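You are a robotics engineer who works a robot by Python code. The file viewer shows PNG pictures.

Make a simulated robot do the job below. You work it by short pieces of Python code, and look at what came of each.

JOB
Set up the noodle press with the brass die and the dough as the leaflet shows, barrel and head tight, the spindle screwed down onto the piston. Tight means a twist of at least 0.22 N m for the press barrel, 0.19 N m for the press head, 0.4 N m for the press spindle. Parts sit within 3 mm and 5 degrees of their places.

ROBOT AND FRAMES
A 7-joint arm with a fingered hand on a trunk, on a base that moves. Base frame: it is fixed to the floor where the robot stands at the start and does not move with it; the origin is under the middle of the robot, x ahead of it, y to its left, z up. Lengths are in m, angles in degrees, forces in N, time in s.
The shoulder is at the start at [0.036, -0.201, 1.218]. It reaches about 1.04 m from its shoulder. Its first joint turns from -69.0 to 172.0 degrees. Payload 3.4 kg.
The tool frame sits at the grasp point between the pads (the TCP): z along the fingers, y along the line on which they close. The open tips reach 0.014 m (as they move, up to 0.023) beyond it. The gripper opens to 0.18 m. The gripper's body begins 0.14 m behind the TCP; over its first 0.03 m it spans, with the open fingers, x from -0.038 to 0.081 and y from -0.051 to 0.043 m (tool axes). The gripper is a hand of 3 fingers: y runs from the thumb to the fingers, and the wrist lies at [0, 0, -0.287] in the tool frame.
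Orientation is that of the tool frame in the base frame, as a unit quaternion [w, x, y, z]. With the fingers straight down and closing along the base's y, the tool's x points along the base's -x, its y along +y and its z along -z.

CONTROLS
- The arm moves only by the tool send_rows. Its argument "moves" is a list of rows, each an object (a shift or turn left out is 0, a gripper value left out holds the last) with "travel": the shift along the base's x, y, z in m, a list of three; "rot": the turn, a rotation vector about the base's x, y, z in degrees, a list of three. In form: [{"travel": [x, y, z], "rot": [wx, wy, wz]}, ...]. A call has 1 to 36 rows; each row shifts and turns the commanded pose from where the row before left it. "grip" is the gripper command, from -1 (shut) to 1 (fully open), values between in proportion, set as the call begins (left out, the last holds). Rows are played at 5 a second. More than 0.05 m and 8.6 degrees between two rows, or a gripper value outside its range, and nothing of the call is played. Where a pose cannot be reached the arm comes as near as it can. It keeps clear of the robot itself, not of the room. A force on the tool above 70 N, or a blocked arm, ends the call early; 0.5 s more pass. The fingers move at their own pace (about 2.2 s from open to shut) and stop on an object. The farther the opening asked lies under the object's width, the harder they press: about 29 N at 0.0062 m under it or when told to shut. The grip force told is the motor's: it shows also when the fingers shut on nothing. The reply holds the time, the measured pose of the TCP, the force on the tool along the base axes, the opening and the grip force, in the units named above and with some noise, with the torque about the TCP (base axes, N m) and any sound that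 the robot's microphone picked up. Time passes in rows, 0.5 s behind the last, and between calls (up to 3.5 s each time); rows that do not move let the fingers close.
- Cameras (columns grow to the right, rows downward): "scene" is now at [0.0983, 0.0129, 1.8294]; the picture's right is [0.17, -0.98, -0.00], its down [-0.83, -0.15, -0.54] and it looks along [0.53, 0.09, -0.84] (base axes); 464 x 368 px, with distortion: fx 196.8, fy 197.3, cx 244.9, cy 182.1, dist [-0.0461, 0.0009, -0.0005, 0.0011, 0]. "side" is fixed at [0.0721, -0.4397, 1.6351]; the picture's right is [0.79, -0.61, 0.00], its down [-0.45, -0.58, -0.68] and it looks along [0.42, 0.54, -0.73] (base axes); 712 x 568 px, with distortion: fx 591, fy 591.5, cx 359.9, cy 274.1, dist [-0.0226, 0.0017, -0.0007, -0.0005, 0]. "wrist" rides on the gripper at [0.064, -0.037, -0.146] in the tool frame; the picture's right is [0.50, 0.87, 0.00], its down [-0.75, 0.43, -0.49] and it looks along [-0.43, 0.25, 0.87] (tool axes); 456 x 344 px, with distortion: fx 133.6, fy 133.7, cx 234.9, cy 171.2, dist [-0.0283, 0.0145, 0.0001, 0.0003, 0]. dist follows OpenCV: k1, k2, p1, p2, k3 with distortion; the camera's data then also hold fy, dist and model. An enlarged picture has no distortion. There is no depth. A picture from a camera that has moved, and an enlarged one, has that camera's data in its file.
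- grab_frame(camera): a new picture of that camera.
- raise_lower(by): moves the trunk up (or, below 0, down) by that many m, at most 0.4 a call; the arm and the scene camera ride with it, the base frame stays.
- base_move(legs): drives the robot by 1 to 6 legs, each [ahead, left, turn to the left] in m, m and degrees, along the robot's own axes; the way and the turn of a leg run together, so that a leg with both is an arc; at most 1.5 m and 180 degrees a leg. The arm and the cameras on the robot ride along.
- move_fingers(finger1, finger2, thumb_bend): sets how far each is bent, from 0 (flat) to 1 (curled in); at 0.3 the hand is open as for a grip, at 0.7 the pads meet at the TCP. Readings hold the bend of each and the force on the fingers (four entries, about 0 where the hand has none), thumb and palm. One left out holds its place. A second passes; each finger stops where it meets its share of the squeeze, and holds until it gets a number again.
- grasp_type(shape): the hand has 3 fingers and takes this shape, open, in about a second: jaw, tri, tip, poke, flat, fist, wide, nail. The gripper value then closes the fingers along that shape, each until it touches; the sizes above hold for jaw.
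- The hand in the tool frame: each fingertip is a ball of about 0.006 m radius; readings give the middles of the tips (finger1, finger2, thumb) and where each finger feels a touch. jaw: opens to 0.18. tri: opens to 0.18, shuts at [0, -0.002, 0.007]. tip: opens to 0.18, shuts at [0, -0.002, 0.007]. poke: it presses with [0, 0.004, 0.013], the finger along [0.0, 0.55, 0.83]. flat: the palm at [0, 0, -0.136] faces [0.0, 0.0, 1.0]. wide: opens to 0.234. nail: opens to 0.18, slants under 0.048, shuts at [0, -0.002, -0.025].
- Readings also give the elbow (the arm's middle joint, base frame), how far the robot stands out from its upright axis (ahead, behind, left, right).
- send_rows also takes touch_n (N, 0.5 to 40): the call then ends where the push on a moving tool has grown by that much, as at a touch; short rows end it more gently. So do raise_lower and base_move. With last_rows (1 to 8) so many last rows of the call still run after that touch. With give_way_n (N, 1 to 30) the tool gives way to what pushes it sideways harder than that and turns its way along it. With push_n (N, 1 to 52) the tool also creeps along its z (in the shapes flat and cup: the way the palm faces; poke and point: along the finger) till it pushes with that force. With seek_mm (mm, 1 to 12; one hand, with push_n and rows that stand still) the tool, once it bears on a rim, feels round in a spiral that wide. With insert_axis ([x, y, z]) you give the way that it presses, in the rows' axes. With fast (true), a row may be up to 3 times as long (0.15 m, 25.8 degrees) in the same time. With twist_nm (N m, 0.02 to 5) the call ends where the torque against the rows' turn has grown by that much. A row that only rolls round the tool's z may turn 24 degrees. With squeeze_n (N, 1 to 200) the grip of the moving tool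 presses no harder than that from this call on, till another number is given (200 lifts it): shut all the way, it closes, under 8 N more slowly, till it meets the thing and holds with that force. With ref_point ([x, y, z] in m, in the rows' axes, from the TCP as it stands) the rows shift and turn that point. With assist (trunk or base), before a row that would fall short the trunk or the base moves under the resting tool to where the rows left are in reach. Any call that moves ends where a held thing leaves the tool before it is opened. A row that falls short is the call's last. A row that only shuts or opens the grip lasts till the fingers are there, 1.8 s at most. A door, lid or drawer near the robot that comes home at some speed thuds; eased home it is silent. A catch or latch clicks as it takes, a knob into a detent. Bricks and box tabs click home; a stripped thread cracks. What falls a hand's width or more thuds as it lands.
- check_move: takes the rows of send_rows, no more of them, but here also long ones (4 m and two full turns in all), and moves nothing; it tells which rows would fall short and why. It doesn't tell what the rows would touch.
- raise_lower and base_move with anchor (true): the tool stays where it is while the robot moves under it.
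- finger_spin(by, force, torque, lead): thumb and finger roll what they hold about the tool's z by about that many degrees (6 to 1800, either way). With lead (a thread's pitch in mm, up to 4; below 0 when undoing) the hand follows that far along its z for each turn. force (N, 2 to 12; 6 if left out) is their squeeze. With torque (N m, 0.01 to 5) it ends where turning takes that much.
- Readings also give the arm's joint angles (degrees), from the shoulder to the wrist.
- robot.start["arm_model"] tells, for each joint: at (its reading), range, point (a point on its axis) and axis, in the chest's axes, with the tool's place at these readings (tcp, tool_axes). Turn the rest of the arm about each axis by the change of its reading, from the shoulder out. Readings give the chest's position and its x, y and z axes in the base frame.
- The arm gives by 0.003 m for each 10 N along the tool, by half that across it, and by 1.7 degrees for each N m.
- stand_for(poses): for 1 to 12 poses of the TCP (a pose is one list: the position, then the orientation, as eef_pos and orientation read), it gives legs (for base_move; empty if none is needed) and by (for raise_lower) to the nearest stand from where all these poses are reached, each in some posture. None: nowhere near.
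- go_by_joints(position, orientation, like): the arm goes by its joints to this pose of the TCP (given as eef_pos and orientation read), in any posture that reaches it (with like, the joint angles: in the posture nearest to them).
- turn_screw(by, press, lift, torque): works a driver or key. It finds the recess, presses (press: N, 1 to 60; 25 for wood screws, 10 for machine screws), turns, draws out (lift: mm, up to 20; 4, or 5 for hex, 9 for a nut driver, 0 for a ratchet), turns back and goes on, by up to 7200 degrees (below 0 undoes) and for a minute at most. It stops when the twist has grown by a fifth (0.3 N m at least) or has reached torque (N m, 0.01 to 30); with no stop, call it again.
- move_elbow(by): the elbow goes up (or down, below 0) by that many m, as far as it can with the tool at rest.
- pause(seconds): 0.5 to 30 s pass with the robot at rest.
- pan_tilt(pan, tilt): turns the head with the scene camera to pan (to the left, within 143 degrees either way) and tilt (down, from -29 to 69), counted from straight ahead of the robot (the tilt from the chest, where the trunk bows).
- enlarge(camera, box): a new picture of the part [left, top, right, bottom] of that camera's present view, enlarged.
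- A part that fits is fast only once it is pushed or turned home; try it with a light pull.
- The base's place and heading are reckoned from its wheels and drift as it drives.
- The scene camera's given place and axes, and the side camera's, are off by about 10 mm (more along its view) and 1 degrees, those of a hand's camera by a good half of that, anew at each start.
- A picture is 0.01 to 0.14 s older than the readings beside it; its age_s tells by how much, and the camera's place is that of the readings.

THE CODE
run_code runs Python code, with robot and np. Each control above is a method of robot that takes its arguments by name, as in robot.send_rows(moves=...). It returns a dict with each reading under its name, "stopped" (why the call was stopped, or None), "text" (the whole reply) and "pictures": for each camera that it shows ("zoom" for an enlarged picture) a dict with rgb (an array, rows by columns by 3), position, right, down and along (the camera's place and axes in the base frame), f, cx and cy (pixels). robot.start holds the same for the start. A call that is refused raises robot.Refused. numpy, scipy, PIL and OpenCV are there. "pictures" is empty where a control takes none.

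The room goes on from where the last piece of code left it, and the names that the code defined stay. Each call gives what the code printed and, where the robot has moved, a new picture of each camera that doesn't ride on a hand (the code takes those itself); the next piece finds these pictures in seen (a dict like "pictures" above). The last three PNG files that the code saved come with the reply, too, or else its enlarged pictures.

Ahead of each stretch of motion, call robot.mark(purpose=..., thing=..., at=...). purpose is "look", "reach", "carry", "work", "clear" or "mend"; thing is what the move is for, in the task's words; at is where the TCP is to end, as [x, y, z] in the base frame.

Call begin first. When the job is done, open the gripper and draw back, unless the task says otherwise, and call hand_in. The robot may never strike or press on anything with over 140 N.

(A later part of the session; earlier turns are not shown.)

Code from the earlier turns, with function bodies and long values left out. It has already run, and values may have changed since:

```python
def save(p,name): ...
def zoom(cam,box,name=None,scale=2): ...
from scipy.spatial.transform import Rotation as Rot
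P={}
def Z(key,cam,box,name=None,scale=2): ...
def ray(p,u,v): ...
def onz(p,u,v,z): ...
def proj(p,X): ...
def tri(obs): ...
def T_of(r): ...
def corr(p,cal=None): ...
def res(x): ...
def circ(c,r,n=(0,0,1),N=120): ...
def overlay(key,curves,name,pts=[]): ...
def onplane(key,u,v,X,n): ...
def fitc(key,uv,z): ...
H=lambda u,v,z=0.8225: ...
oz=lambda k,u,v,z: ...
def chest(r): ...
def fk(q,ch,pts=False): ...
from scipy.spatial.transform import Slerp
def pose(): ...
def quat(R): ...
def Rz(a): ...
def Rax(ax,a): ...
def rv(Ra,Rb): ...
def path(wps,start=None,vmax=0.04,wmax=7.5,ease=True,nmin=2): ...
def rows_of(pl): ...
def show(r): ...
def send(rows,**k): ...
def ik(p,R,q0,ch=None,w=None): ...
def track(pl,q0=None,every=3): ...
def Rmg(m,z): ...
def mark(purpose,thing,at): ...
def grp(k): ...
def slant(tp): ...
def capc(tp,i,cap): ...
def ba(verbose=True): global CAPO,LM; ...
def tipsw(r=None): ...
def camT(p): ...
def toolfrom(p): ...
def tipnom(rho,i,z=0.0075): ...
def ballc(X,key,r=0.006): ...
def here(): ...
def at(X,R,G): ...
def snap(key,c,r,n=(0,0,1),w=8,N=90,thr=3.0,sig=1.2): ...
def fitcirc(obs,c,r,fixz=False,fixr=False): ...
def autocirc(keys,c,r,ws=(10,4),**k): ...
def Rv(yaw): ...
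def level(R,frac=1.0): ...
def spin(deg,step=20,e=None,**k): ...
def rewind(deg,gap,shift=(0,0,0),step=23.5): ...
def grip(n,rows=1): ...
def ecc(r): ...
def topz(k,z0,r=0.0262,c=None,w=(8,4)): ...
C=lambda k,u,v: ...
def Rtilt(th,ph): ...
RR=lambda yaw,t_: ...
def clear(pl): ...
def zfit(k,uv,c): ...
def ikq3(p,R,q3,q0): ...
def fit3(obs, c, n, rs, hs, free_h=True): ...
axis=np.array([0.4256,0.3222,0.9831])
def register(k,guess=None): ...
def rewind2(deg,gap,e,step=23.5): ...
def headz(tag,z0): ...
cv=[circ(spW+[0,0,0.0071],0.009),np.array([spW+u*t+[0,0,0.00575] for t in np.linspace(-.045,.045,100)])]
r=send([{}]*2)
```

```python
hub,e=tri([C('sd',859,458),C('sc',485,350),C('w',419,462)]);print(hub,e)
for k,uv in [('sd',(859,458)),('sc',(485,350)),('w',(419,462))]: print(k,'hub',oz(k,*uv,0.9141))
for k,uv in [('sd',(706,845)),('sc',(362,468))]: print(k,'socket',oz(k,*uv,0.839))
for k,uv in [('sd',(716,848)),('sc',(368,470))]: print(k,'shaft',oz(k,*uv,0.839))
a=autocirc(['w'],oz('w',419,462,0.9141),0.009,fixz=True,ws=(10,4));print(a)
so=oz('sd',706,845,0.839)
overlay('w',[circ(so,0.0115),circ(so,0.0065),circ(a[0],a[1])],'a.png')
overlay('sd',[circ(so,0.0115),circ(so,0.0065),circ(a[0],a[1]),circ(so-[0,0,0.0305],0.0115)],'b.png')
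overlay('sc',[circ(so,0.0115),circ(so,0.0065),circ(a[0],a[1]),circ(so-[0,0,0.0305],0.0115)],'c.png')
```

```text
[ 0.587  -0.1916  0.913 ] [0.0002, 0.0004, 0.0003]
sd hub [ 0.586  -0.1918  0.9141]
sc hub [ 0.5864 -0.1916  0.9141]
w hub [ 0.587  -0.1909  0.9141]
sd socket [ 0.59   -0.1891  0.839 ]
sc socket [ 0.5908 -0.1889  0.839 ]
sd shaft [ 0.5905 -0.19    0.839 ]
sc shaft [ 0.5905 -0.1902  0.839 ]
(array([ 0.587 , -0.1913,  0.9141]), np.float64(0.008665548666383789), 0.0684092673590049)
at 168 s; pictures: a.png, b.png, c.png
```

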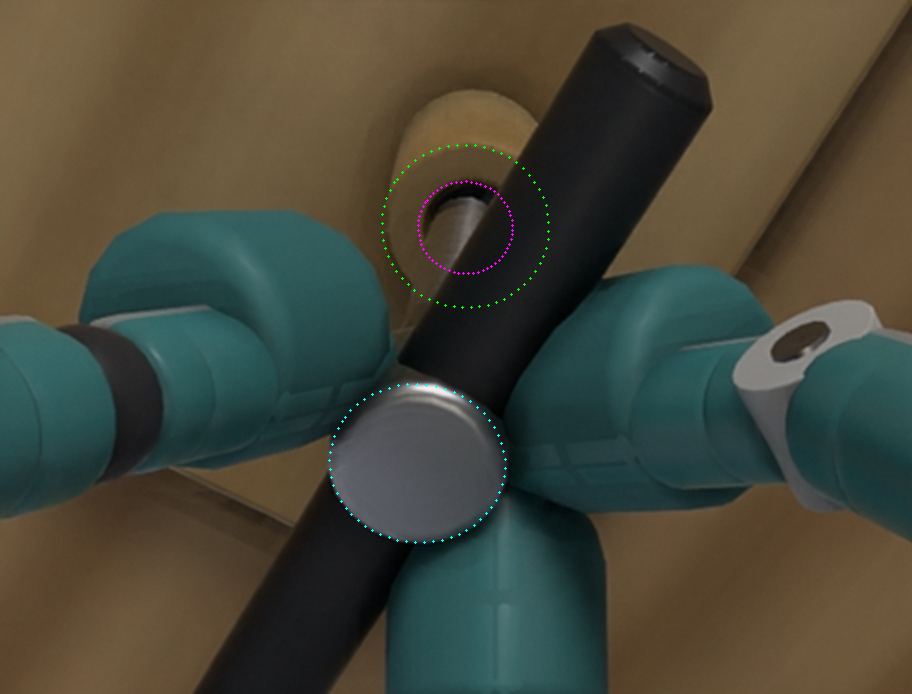

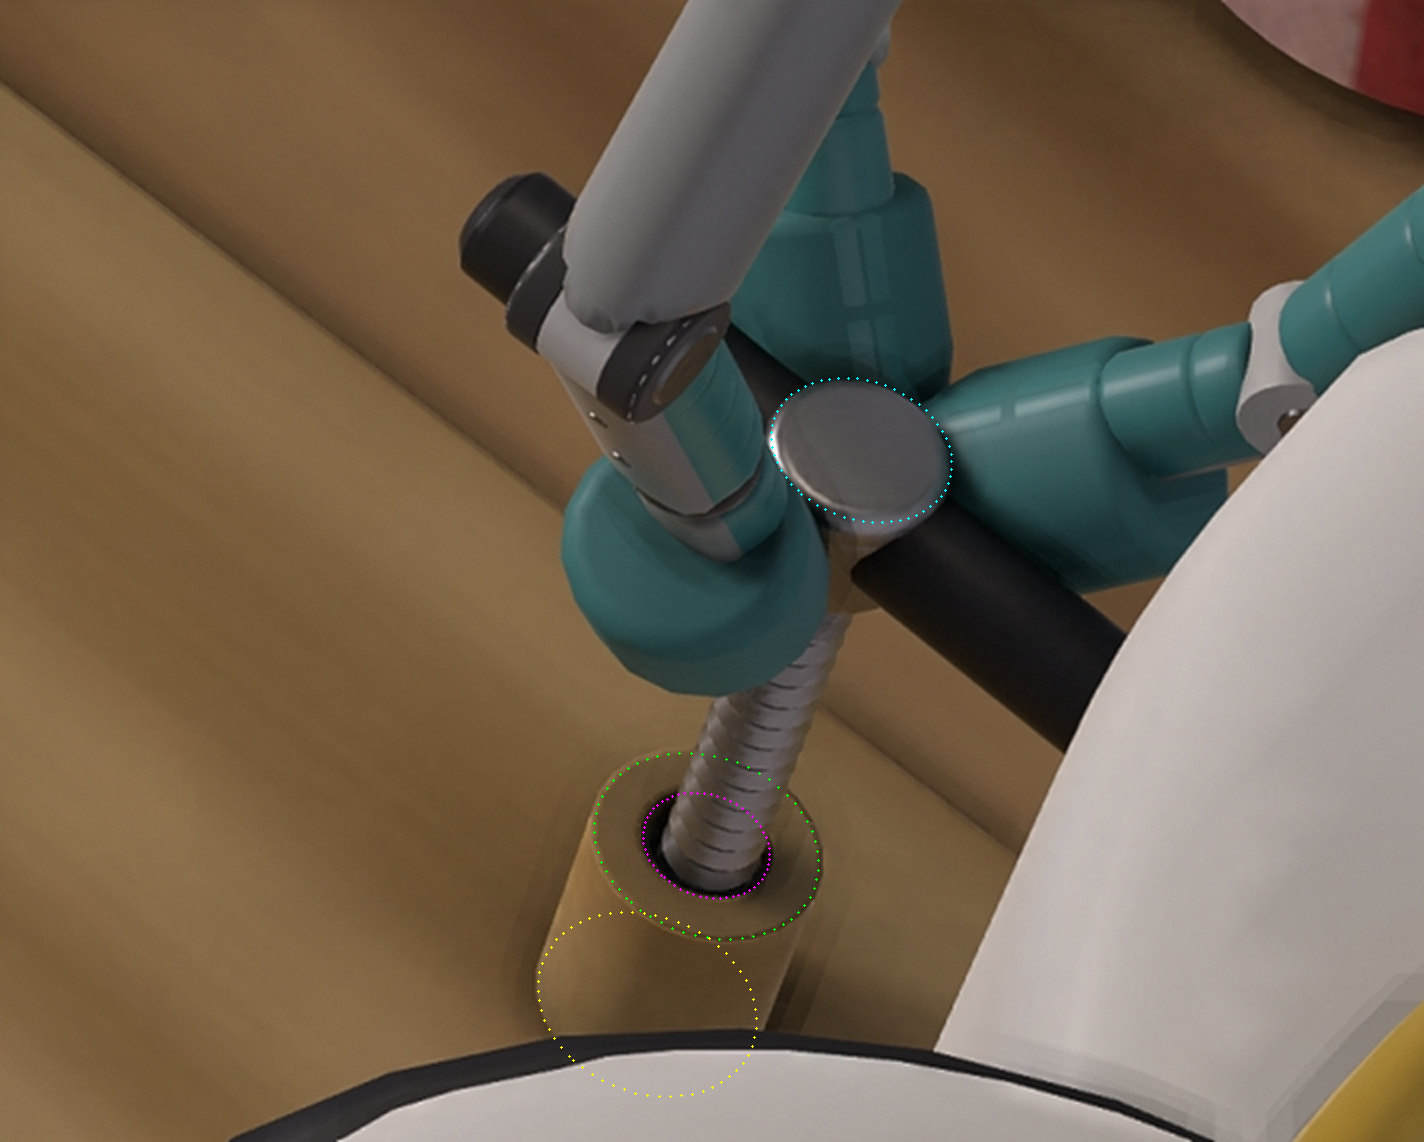

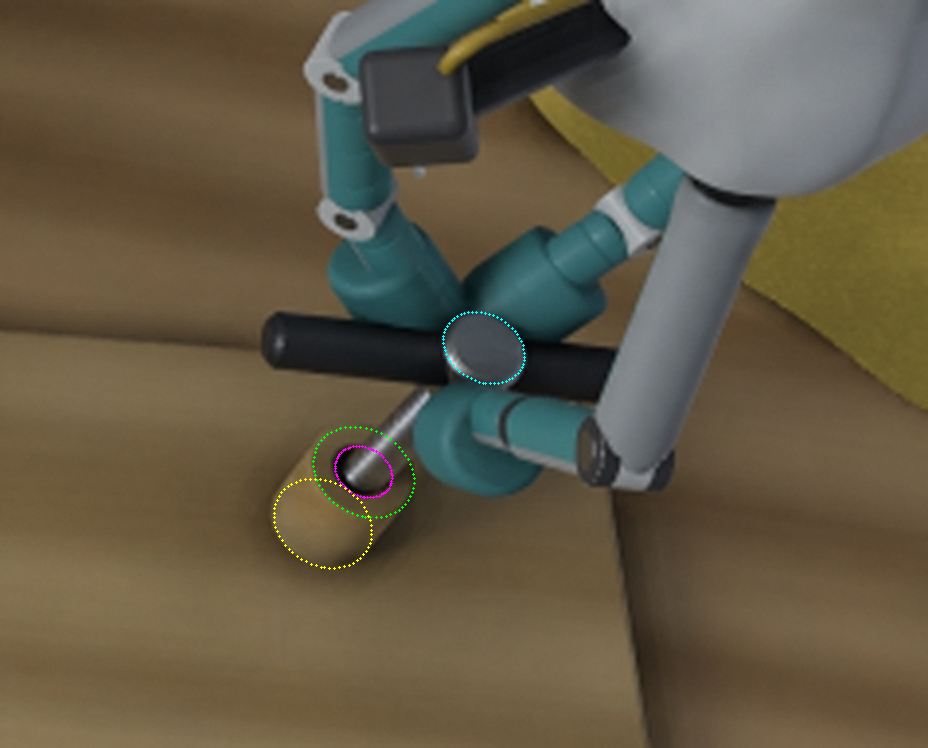

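```python
pw,Rw=toolfrom(P['w'])
Hw=np.array([0.5869,-0.1913,0.9141]);aw=np.array([0.5902,-0.1898,0.839])-Hw;aw/=np.linalg.norm(aw)
Ht=Rw.T@(Hw-pw);aT=Rw.T@aw;Ls=0.1056
Tt=Ht+aT*Ls
print('hub',Ht,'axis',aT,'tip',Tt,np.degrees(np.arccos(aT[2])))
def Rsp(yaw,a):
    # hand orientation that makes the tool-frame direction a point straight down
    ax_=np.cross(a,[0,0,1.]);s=np.linalg.norm(ax_)
    return Rv(yaw)@Rot.from_rotvec(ax_/s*np.arcsin(s)).as_matrix()
Rh=Rsp(-22,aT);print(Rh@aT)
nutW=np.array([axis[0],axis[1],0.998])
hov=at(nutW+[0,0,0.016],Rh,Tt);print(hov[0])
p0,R0=pose()
up=path([(p0-aw*0.045,R0)],vmax=0.016)
def Ri(f): return Slerp([0,1],Rot.from_matrix([R0,Rh]))(f).as_matrix()
wps=[(p0-aw*0.022,R0),(p0-aw*0.046,R0),(np.array([0.565,-0.165,1.005]),Ri(0.08)),(np.array([0.50,-0.03,1.085]),Ri(0.38)),(np.array([0.45,0.16,1.135]),Ri(0.75)),(hov[0]+[0.003,-0.03,0.014],Ri(0.97)),hov]
pl=[(p0,R0)]+path(wps,vmax=0.036)
print(len(pl));track(pl,every=2);print(clear(pl))
for p,R in pl: print((p+R@Tt).round(4))
```

```text
hub [-0.0037 -0.0064 -0.0005] axis [0.015  0.0411 0.999 ] tip [-0.0021 -0.0021  0.105 ] 2.5058756916323874
[ 0. -0. -1.]
[0.4246 0.3295 1.1188]
23
0 [  91.   55.  -91.   79.  -91.   88. -160.] elbow [ 0.28 -0.36  1.21] wrist [ 0.59 -0.19  1.2 ]  
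2 [  92.   55.  -90.   79.  -90.   89. -160.] elbow [ 0.28 -0.36  1.22] wrist [ 0.59 -0.19  1.21]  
4 [  97.   56.  -89.   82.  -89.   95. -161.] elbow [ 0.28 -0.37  1.24] wrist [ 0.58 -0.18  1.27]  
6 [ 101.   55.  -87.   89.  -86.  100. -160.] elbow [ 0.28 -0.36  1.25] wrist [ 0.55 -0.14  1.31]  
8 [ 103.   51.  -86.   94.  -83.  103. -158.] elbow [ 0.3  -0.35  1.27] wrist [ 0.52 -0.08  1.35]  
10 [ 105.   45.  -84.   97.  -80.  104. -156.] elbow [ 0.32 -0.32  1.29] wrist [ 0.5  -0.02  1.37]  
12 [ 107.   38.  -83.   97.  -77.  105. -155.] elbow [ 0.35 -0.28  1.3 ] wrist [0.48 0.04 1.4 ]  
14 [ 108.   29.  -82.   95.  -75.  106. -156.] elbow [ 0.37 -0.23  1.32] wrist [0.47 0.1  1.41]  
16 [ 109.   20.  -82.   91.  -74.  106. -158.] elbow [ 0.39 -0.17  1.33] wrist [0.45 0.17 1.42]  
18 [ 110.   10.  -82.   85.  -74.  105. -161.] elbow [ 0.4  -0.11  1.34] wrist [0.44 0.24 1.42]  
20 [ 110.    1.  -82.   78.  -75.  104. -166.] elbow [ 0.4  -0.04  1.34] wrist [0.43 0.31 1.42]  
22 [ 109.   -4.  -83.   73.  -76.  103. -168.] elbow [ 0.4  -0.01  1.33] wrist [0.42 0.34 1.41]  
0.2673423796589631
[ 0.5913 -0.1893  0.8095]
[ 0.5913 -0.1893  0.8095]
[ 0.5907 -0.1895  0.8224]
[ 0.5897 -0.1901  0.8486]
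[ 0.5798 -0.1834  0.8783]
[ 0.5618 -0.1658  0.9023]
[ 0.5476 -0.1453  0.9218]
[ 0.5339 -0.12    0.9394]
[ 0.5208 -0.0916  0.9551]
[ 0.5088 -0.062   0.9689]
[ 0.4981 -0.0328  0.9807]
[ 0.4884 -0.0035  0.9921]
[0.4794 0.027  1.0034]
[0.471  0.0584 1.0138]
[0.4632 0.0903 1.0224]
[0.4561 0.1225 1.0281]
[0.4496 0.1547 1.0301]
[0.4436 0.1876 1.0301]
[0.438  0.2212 1.0297]
[0.4331 0.2547 1.0292]
[0.429  0.2871 1.0282]
[0.4266 0.3107 1.021 ]
[0.4256 0.3222 1.014 ]
at 168 s; pictures: none, as the robot has not moved
```

```python
Rh=Rsp(-26,aT);hov=at(nutW+[0,0,0.016],Rh,Tt)
mark('carry','press spindle',hov[0])
r=send([{'travel':[float(x) for x in -aw*d]} for d in (0.004,0.008,0.011,0.013,0.012)])
print(r['fingertips'],r.get('touch'))
Z('sd','side',[490,295,560,370],'b.png',2)
Z('sc','scene',[308,186,345,218],None,2)
Z('w','wrist',[205,125,255,180],None,2)
pw,Rw=toolfrom(P['w'])
def spcurves(p,R,H=None,a=None):
    H=Ht if H is None else H;a=aT if a is None else a
    h=p+R@H;d=R@a
    return [circ(h,0.0087,d),circ(h+d*Ls,0.005,d),circ(h+d*0.06,0.005,d)]
for k,n in [('w','a.png'),('sd','b.png'),('sc','c.png')]: overlay(k,spcurves(pw,Rw),n)
```

```text
t 169.7 stop: None | p [ 0.59   -0.1881  0.9637] z [ 0.003  0.    -1.   ] yaw -85.8 | F [-0.3, -0.5, -0.9] T [0.01, 0.0, -0.01] | gap 0.0161 20.0 ff [16.9, 15.3, 0.0, 0.1, 22.4, 0.0] | q [95.3, 55.9, -88.7, 80.6, -89.5, 93.2, -159.5]
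[[0.0027, 0.004, 0.0057], [-0.0082, 0.0046, 0.006], [0.0001, -0.0169, 0.0057]] [[0.0017, 0.002, 0.0057], [-0.0053, 0.0028, 0.006], [-0.0013, -0.0136, 0.0062]]
at 170 s; pictures: scene, side, a.png, b.png, c.png
```

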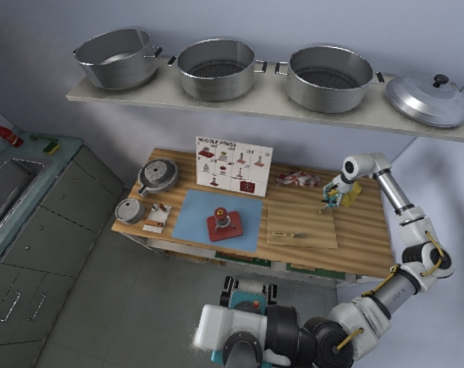

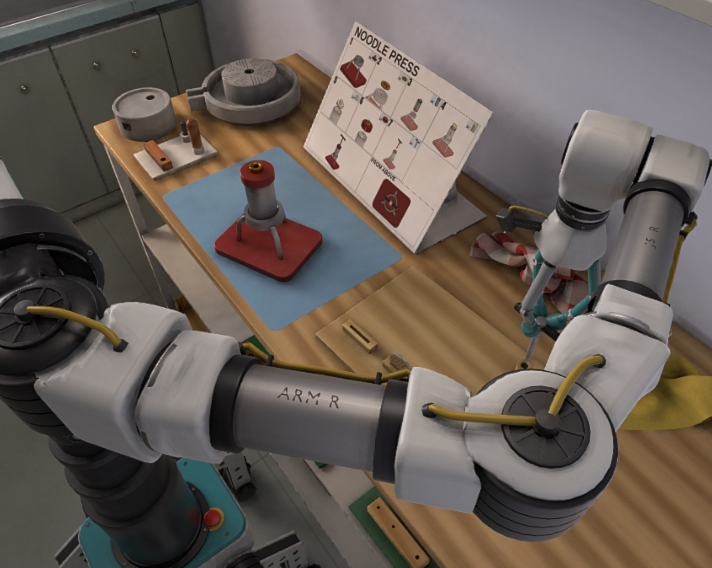

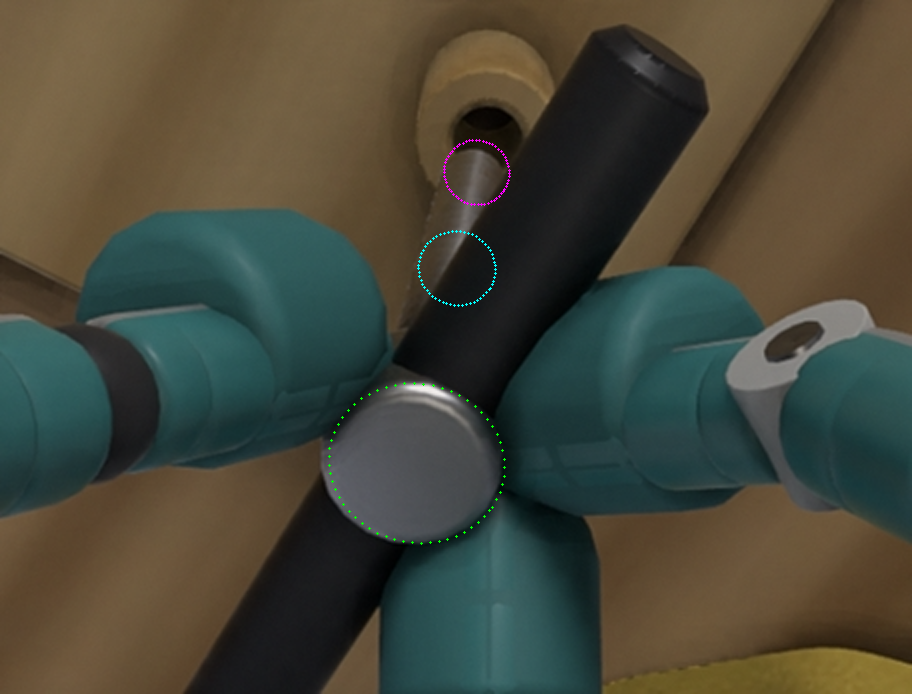

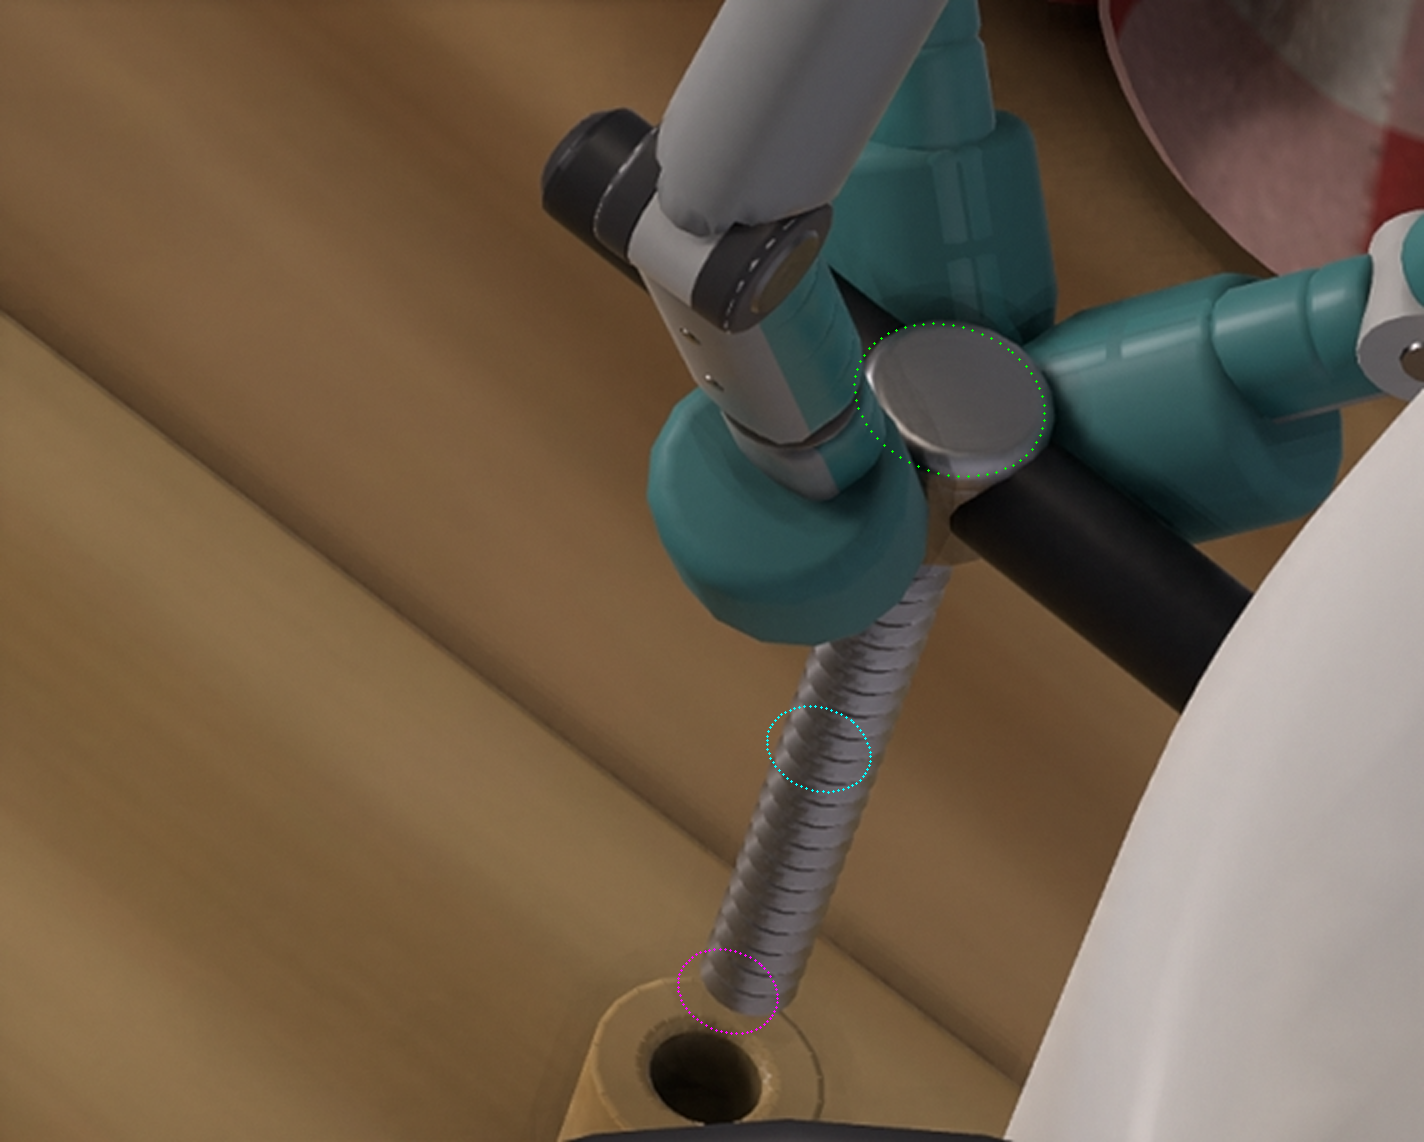

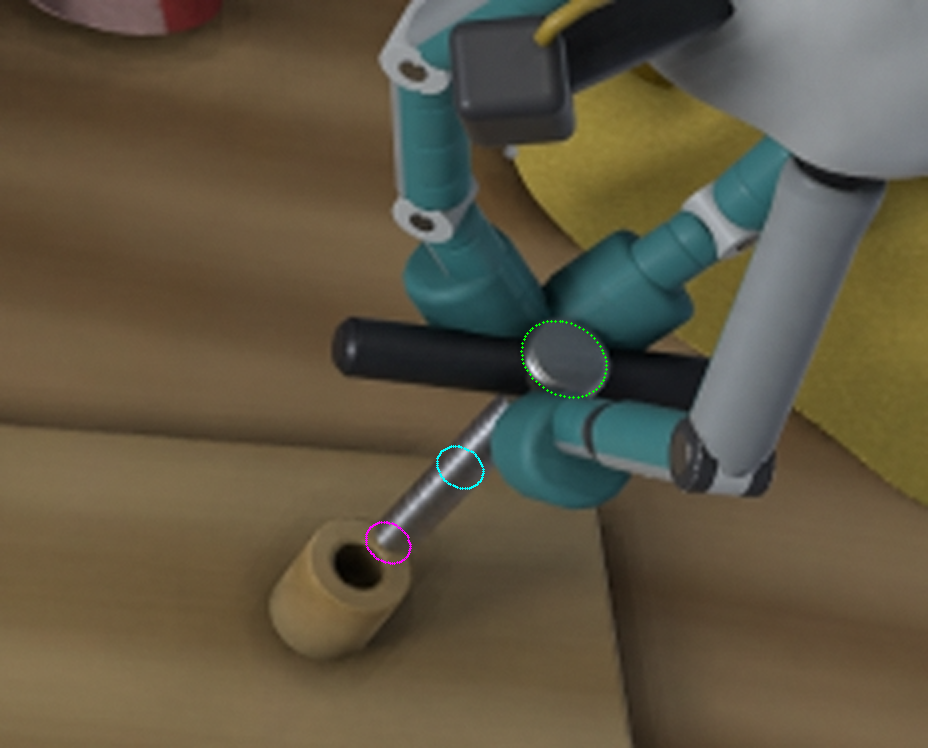

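```python
def measure_sp(hubs,tips,ref='w'):
    hub,e=tri([C(k,*uv) for k,uv in hubs.items()])
    # pin the hub on the wrist ray, shift the other cameras to agree there
    o,d=ray(*C(ref,*hubs[ref]));hub=o+d*((hub-o)@d)
    obs=[]
    for k,uv in tips.items():
        q=corr(P[k]);o,d=ray(q,*hubs[k]);q['position']=q['position']+(hub-(o+d*((hub-o)@d)))
        obs.append((q,*uv))
    tip,e2=tri(obs);print('hub',hub,e,'tip',tip,e2,'len',np.linalg.norm(tip-hub))
    return hub,tip
hub,tip=measure_sp({'sd':(960,398),'sc':(565,359),'w':(412,463)},{'sd':(750,975),'sc':(393,537),'w':(474,183)})
H2=Rw.T@(hub-pw);T2=Rw.T@(tip-pw);a2=(T2-H2)/np.linalg.norm(T2-H2);print(H2,T2,a2,np.degrees(np.arccos(a2[2])))
Z('sd2','side',[518,350,538,366],'a.png',1)
Z('w2','wrist',[222,131,240,146],'b.png',1)
```

```text
hub [ 0.5829 -0.1916  0.9618] [0.0007, 0.0002, 0.0006] tip [ 0.588  -0.1897  0.8588] [0.0001, 0.0004, 0.0004] len 0.1030627723184557
[-0.0038 -0.0069 -0.0004] [-0.0027 -0.002   0.1025] [0.0103 0.0474 0.9988] 2.782313174119882
at 170 s; pictures: a.png, b.png
```

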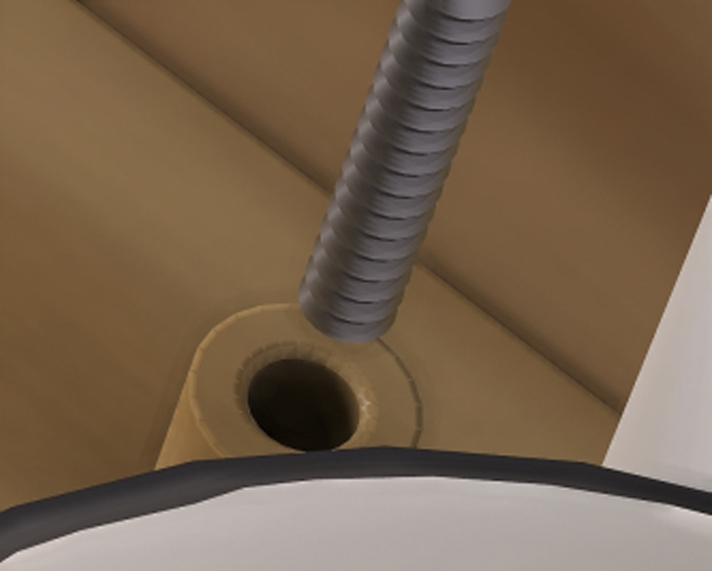

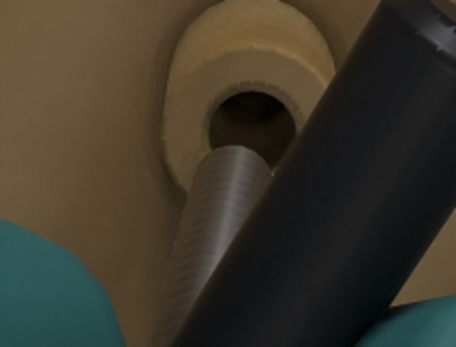

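```python
Ht,aT,Ls=H2,a2,0.1035;Tt=Ht+aT*Ls
Rh=Rsp(-26,aT);hov=at(nutW+[0,0,0.014],Rh,Tt)
mark('carry','press spindle',hov[0])
p0,R0=pose()
wps=[(np.array([0.565,-0.165,1.008]),Ri(0.08)),(np.array([0.50,-0.03,1.085]),Ri(0.38)),(np.array([0.45,0.16,1.132]),Ri(0.75)),(hov[0]+[0.003,-0.03,0.012],Ri(0.97)),hov]
pl=[(p0,R0)]+path(wps,vmax=0.036)
ck=robot.check_move(moves=rows_of(pl));print(ck['text'])
track(pl,every=4)
r=send(rows_of(pl))
print(r['fingertips'],r['elbow'],r["joints allow a turn about the tool's z of"])
Z('sd','side',[225,85,325,185],'b.png',2)
Z('sc','scene',[200,185,250,235],'c.png',2)
Z('w','wrist',[205,125,255,180],'a.png',2)
print(toolfrom(P['w'])[0]-hov[0],rv(toolfrom(P['w'])[1],Rh))
```

```text
every row is in reach
fingertips at the last pose, as now bent (base frame): [[0.425, 0.335, 1.108], [0.435, 0.33, 1.108], [0.418, 0.314, 1.109]]
0 [  95.   55.  -89.   80.  -90.   93. -160.] elbow [ 0.28 -0.37  1.23] wrist [ 0.59 -0.19  1.25]  
4 [ 100.   56.  -87.   87.  -87.   99. -159.] elbow [ 0.28 -0.37  1.25] wrist [ 0.56 -0.15  1.31]  
8 [ 104.   47.  -84.   96.  -81.  104. -155.] elbow [ 0.32 -0.32  1.28] wrist [ 0.51 -0.04  1.37]  
12 [ 108.   30.  -82.   95.  -75.  106. -153.] elbow [ 0.37 -0.23  1.31] wrist [0.47 0.1  1.41]  
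16 [ 109.   11.  -82.   86.  -74.  105. -157.] elbow [ 0.4  -0.11  1.33] wrist [0.44 0.24 1.42]  
20 [ 109.   -5.  -83.   73.  -76.  103. -164.] elbow [ 0.4  -0.01  1.33] wrist [0.43 0.34 1.4 ]  
t 175.2 stop: None | p [0.427  0.3293 1.1142] z [-0.017 -0.047 -0.999] yaw -26.2 | F [0.2, 0.0, -0.3] T [0.02, 0.01, -0.02] | gap 0.017 19.9 ff [16.9, 14.4, 0.1, 0.0, 25.3, 0.0] | q [110.2, -3.4, -85.2, 74.4, -73.7, 100.8, -164.2]
[[0.0025, 0.0021, 0.0059], [-0.0074, 0.0035, 0.0061], [0.0002, -0.0183, 0.0073]] [0.3967, -0.0035, 1.3432] [360.0, -10.0]
[ 0.0021  0.0011 -0.0023] [-0.1194 -0.3653  0.2217]
at 175 s; pictures: scene, side, b.png, c.png, a.png
```

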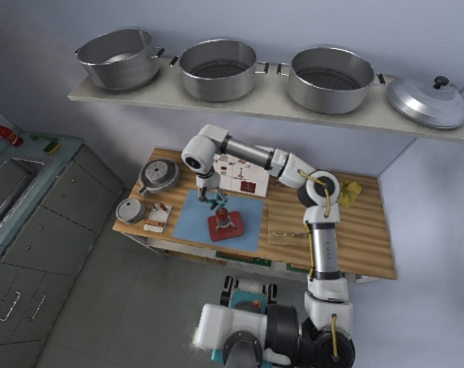

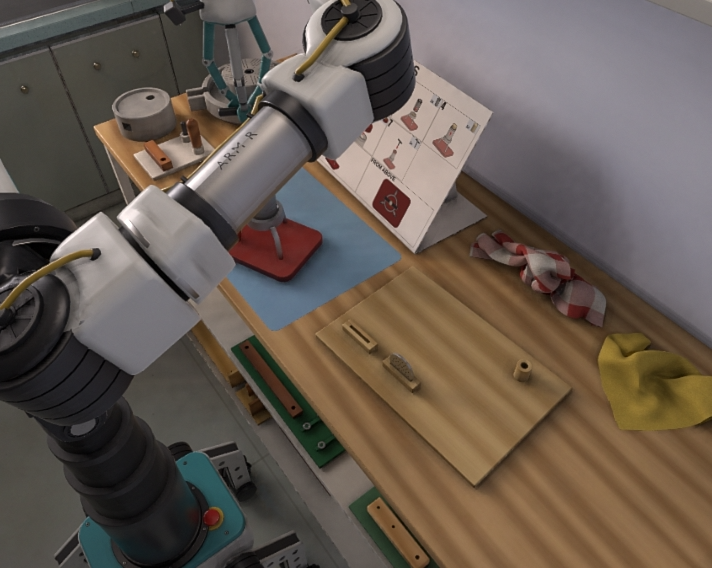

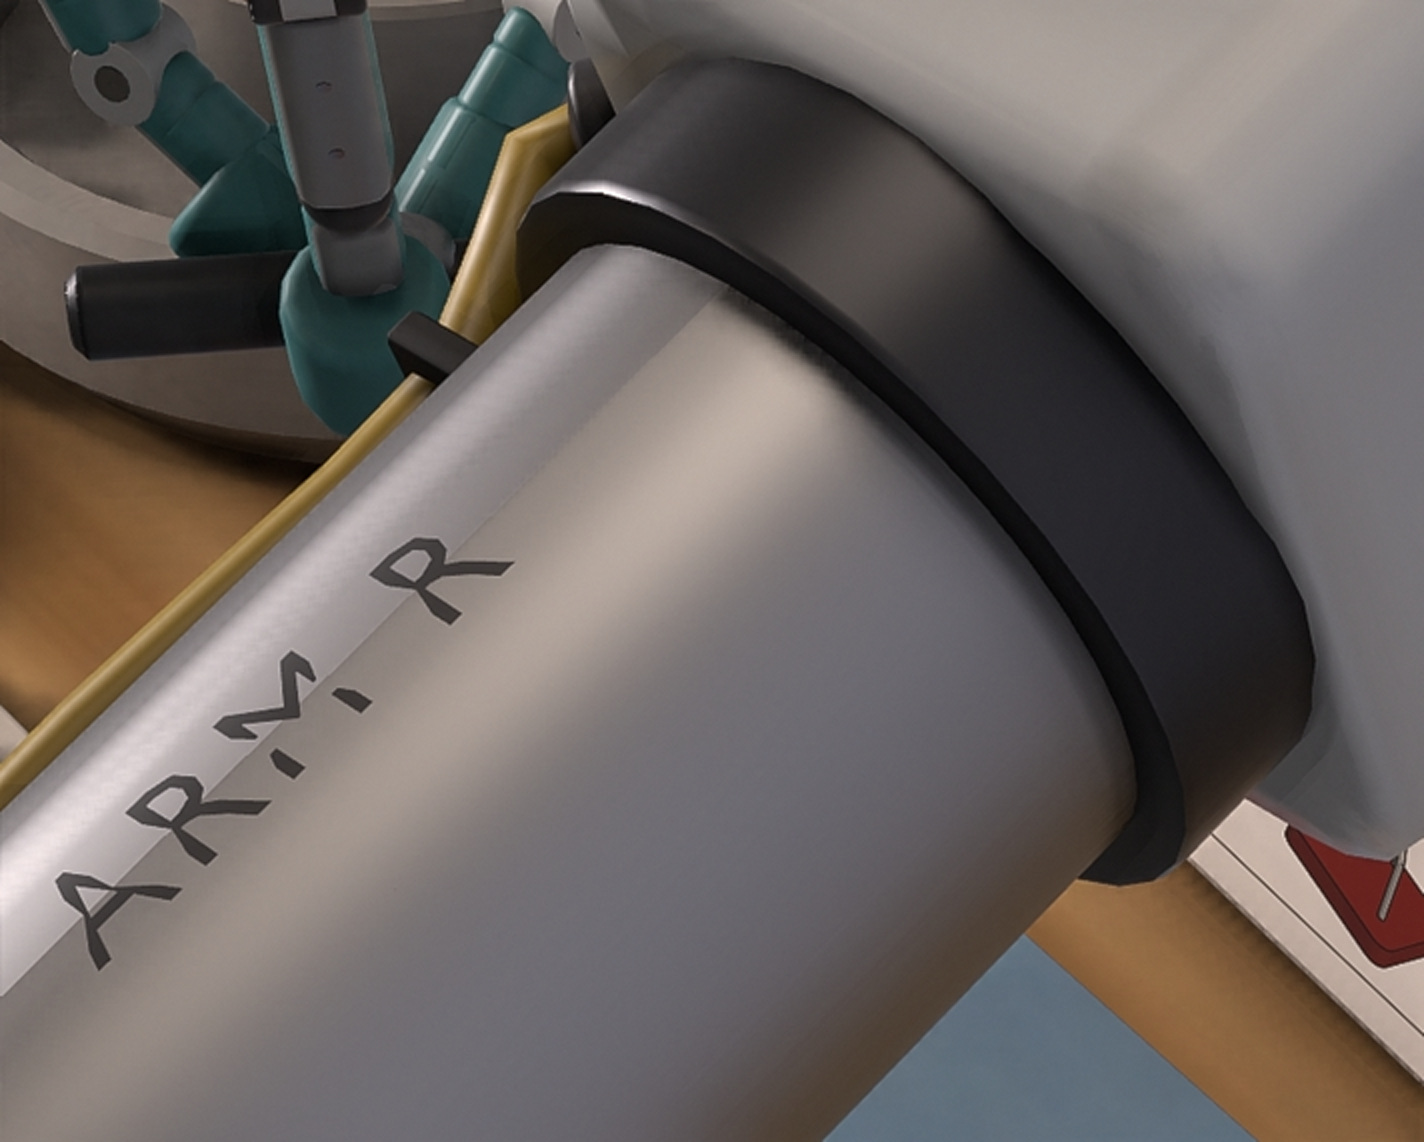

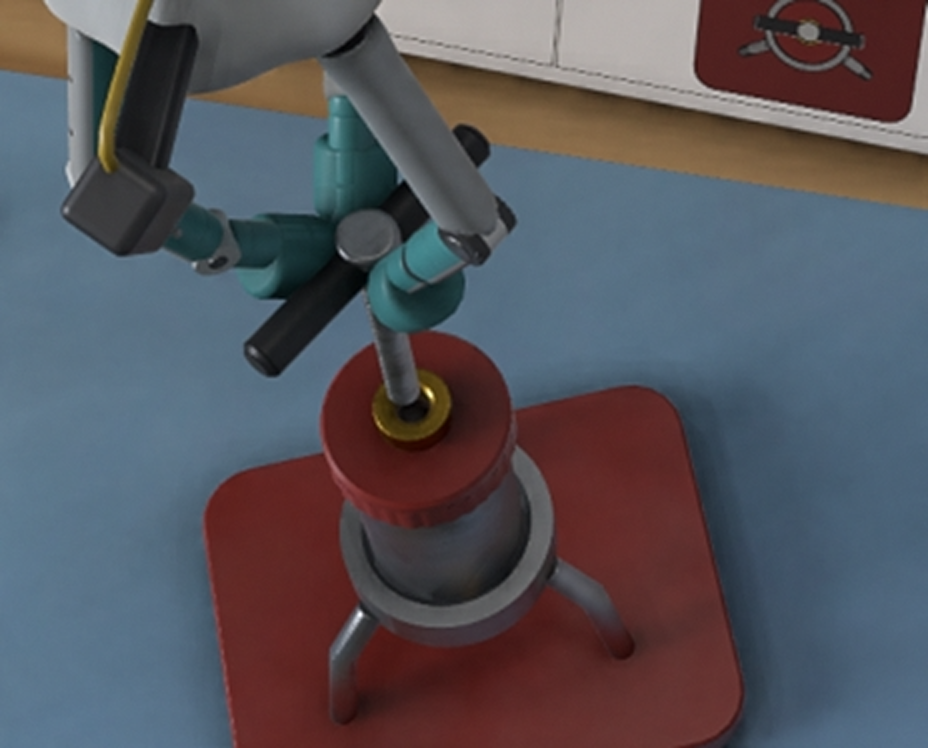

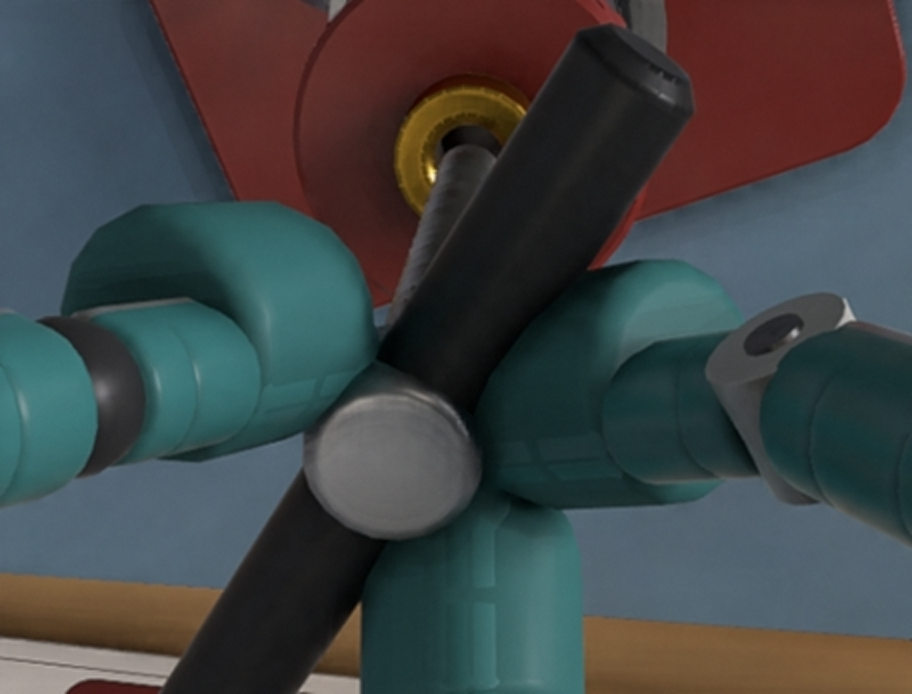

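```python
Z('sc','scene',[211,196,235,220],None,2)
Z('w','wrist',[211,124,249,172],None,2)
hd=np.array([axis[0],axis[1],0.9887])
for k in ['sc','w']:
    overlay(k,[circ(nutW,0.012),circ(hd,0.0295)],k+'.png')
    print(k,P[k]['f'],P[k]['rgb'].shape)
```

```text
sc 4999.8 (748, 928, 3)
w 1921.8 (694, 912, 3)
at 175 s; pictures: sc.png, w.png
```

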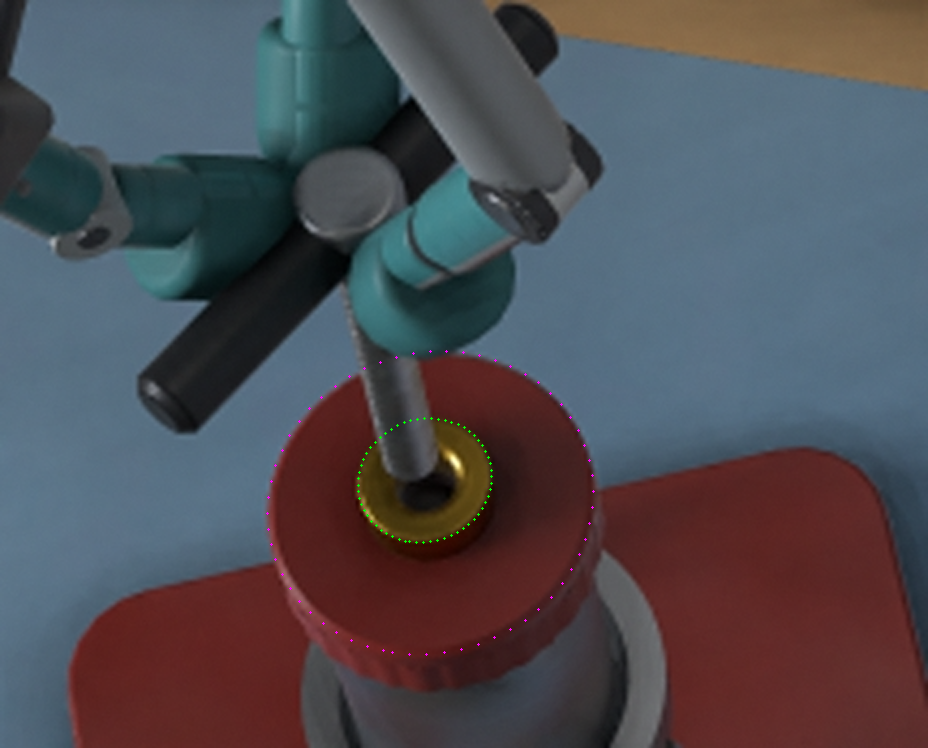

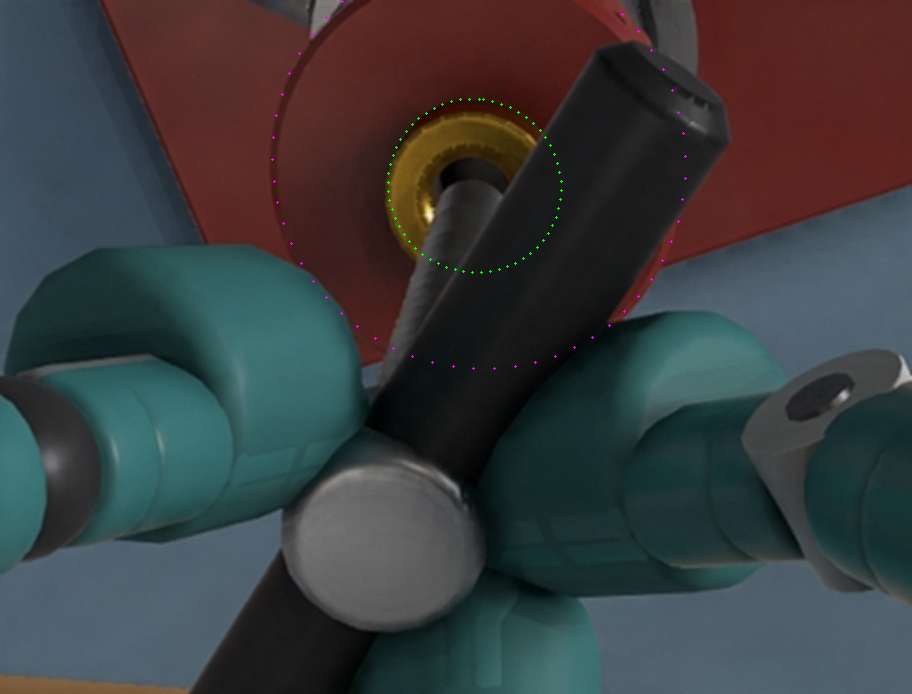

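```python
def pin(k,uv,X):
    q=corr(P[k]);o,d=ray(q,*uv);sh=X-(o+d*((X-o)@d));q['position']=q['position']+sh;return q,sh
qs,s1=pin('sc',(425,480),nutW);qw,s2=pin('w',(474,198),nutW);print(s1,s2)
tip,e=tri([(qs,410,455),(qw,471,217)]);hub,e2=tri([(qs,348,192),(qw,384,541)])
print('tip',tip-nutW,e,'hub',hub-nutW,e2,np.linalg.norm(hub-tip))
for nm,(q,uv) in {'tip sc':(qs,(410,455)),'tip w':(qw,(471,217))}.items():
    o,d=ray(q,*uv)
    print(nm,[ (o+d*(z-o[2])/d[2]-nutW).round(4) for z in (1.008,1.011,1.014)])
for nm,(q,uv) in {'hub sc':(qs,(348,192)),'hub w':(qw,(384,541))}.items():
    o,d=ray(q,*uv)
    print(nm,[ (o+d*(z-o[2])/d[2]-nutW).round(4) for z in (1.111,1.114,1.117)])
pw,Rw=toolfrom(P['w']);print(pw)
# in the tool frame from the wrist view alone, at the depths known from before
for uv,zt in [((384,541),-0.0002),((471,217),0.1025)]:
    o,d=ray(*C('w',*uv));o=Rw.T@(o-pw);d=Rw.T@d;X=o+d*(zt-o[2])/d[2];print(X,pw+Rw@X+s2-nutW)
```

```text
[0.     0.0001 0.    ] [-0.0014 -0.0001 -0.0004]
tip [-0.0015  0.0005  0.0149] [0.0002, 0.0002] hub [-0.0002 -0.0007  0.1166] [0.0001, 0.0001] 0.10167735701745335
tip sc [array([0.0003, 0.0017, 0.01  ]), array([-0.001,  0.001,  0.013]), array([-0.0022,  0.0004,  0.016 ])]
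tip w [array([-0.    ,  0.0002,  0.01  ]), array([-0.0008,  0.0003,  0.013 ]), array([-0.0016,  0.0005,  0.016 ])]
hub sc [array([0.0016, 0.0001, 0.113 ]), array([ 0.0002, -0.0006,  0.116 ]), array([-0.0011, -0.0013,  0.119 ])]
hub w [array([ 0.0013, -0.0011,  0.113 ]), array([-0.0001, -0.0008,  0.116 ]), array([-0.0014, -0.0005,  0.119 ])]
[0.4273 0.3311 1.1124]
[-0.0045 -0.0086 -0.0002] [ 0.0005 -0.0009  0.1147]
[-0.0027 -0.003   0.1025] [-0.0005  0.0003  0.0118]
at 175 s; pictures: none, as the robot has not moved
```

```python
Ht=np.array([-0.0045,-0.0086,-0.0002]);Tt=np.array([-0.0027,-0.0029,0.1030]);aT=(Tt-Ht)/np.linalg.norm(Tt-Ht)
p0,R0=pose()
mark('carry','press spindle',p0-[0,0,0.017])
rows=[{'travel':[0.0002,-0.00013,-0.003],'rot':[-0.18,-0.15,0]}]*3+[{'travel':[0,0,-0.001]}]*13
r=send(rows,touch_n=2,ref_point=[float(x) for x in R0@Tt])
print(r['text'])
Z('sc','scene',[211,196,235,220],'b.png',2)
Z('w','wrist',[211,124,249,172],'a.png',2)
print(toolfrom(P['w'])[0])
```

```text
t 177.5 stop: stopped in row 9: the force on the tool changed by as much as was asked; the commanded pose now lies on the row's line, as far along as the tool got | p [0.427  0.3301 1.0999] z [-0.006 -0.052 -0.999] yaw -26.3 | F [0.1, 1.0, -3.3] T [0.03, -0.02, 0.05] | gap 0.018 20.2 ff [15.9, 14.6, 0.0, 0.0, 24.9, 0.1] | q [109.4, -3.5, -86.0, 75.3, -74.8, 99.9, -163.5]
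time_s: 177.5
eef_pos: [0.427, 0.3301, 1.0999]
orientation: [0.003, 0.227, 0.974, -0.026]
ft_force: [0.1, 1.0, -3.3]
wrist_torque: [0.03, -0.02, 0.05]
finger_gap: 0.018
gripper_force: 20.2
shape: jaw
bend: [0.71, 0.69, 0.63]
finger forces: [15.9, 14.6, 0.0, 0.0, 24.9, 0.1]
fingertips: [[0.003, 0.002, 0.0055], [-0.009, 0.003, 0.0059], [0.0001, -0.0189, 0.0064]]
touch: [[0.0007, -0.0004, 0.0062], [-0.0073, 0.0013, 0.0063], [-0.0007, -0.0161, 0.0061]]
joint angles: [109.4, -3.5, -86.0, 75.3, -74.8, 99.9, -163.5]
elbow: [0.3991, -0.0073, 1.3392]
joints allow a turn about the tool's z of: [360.0, -10.0]
trunk travel left (down, up): [-0.333, 0.209]
robot x, y, heading: [-0.0026, 0.1423, -0.2]
stands out: [0.538, 0.258, 0.251, 0.264]
chest position: [0.0184, 0.1394, 1.226]
chest axes: [[0.9987, -0.0006, -0.0503], [0.0006, 1.0, 0.0007], [0.0503, -0.0008, 0.9987]]
head pan, tilt: [10.0, 57.1]
stopped in row 9: the force on the tool changed by as much as was asked; the commanded pose now lies on the row's line, as far along as the tool got
[0.4261 0.3314 1.0988]
at 178 s; pictures: scene, side, b.png, a.png
```

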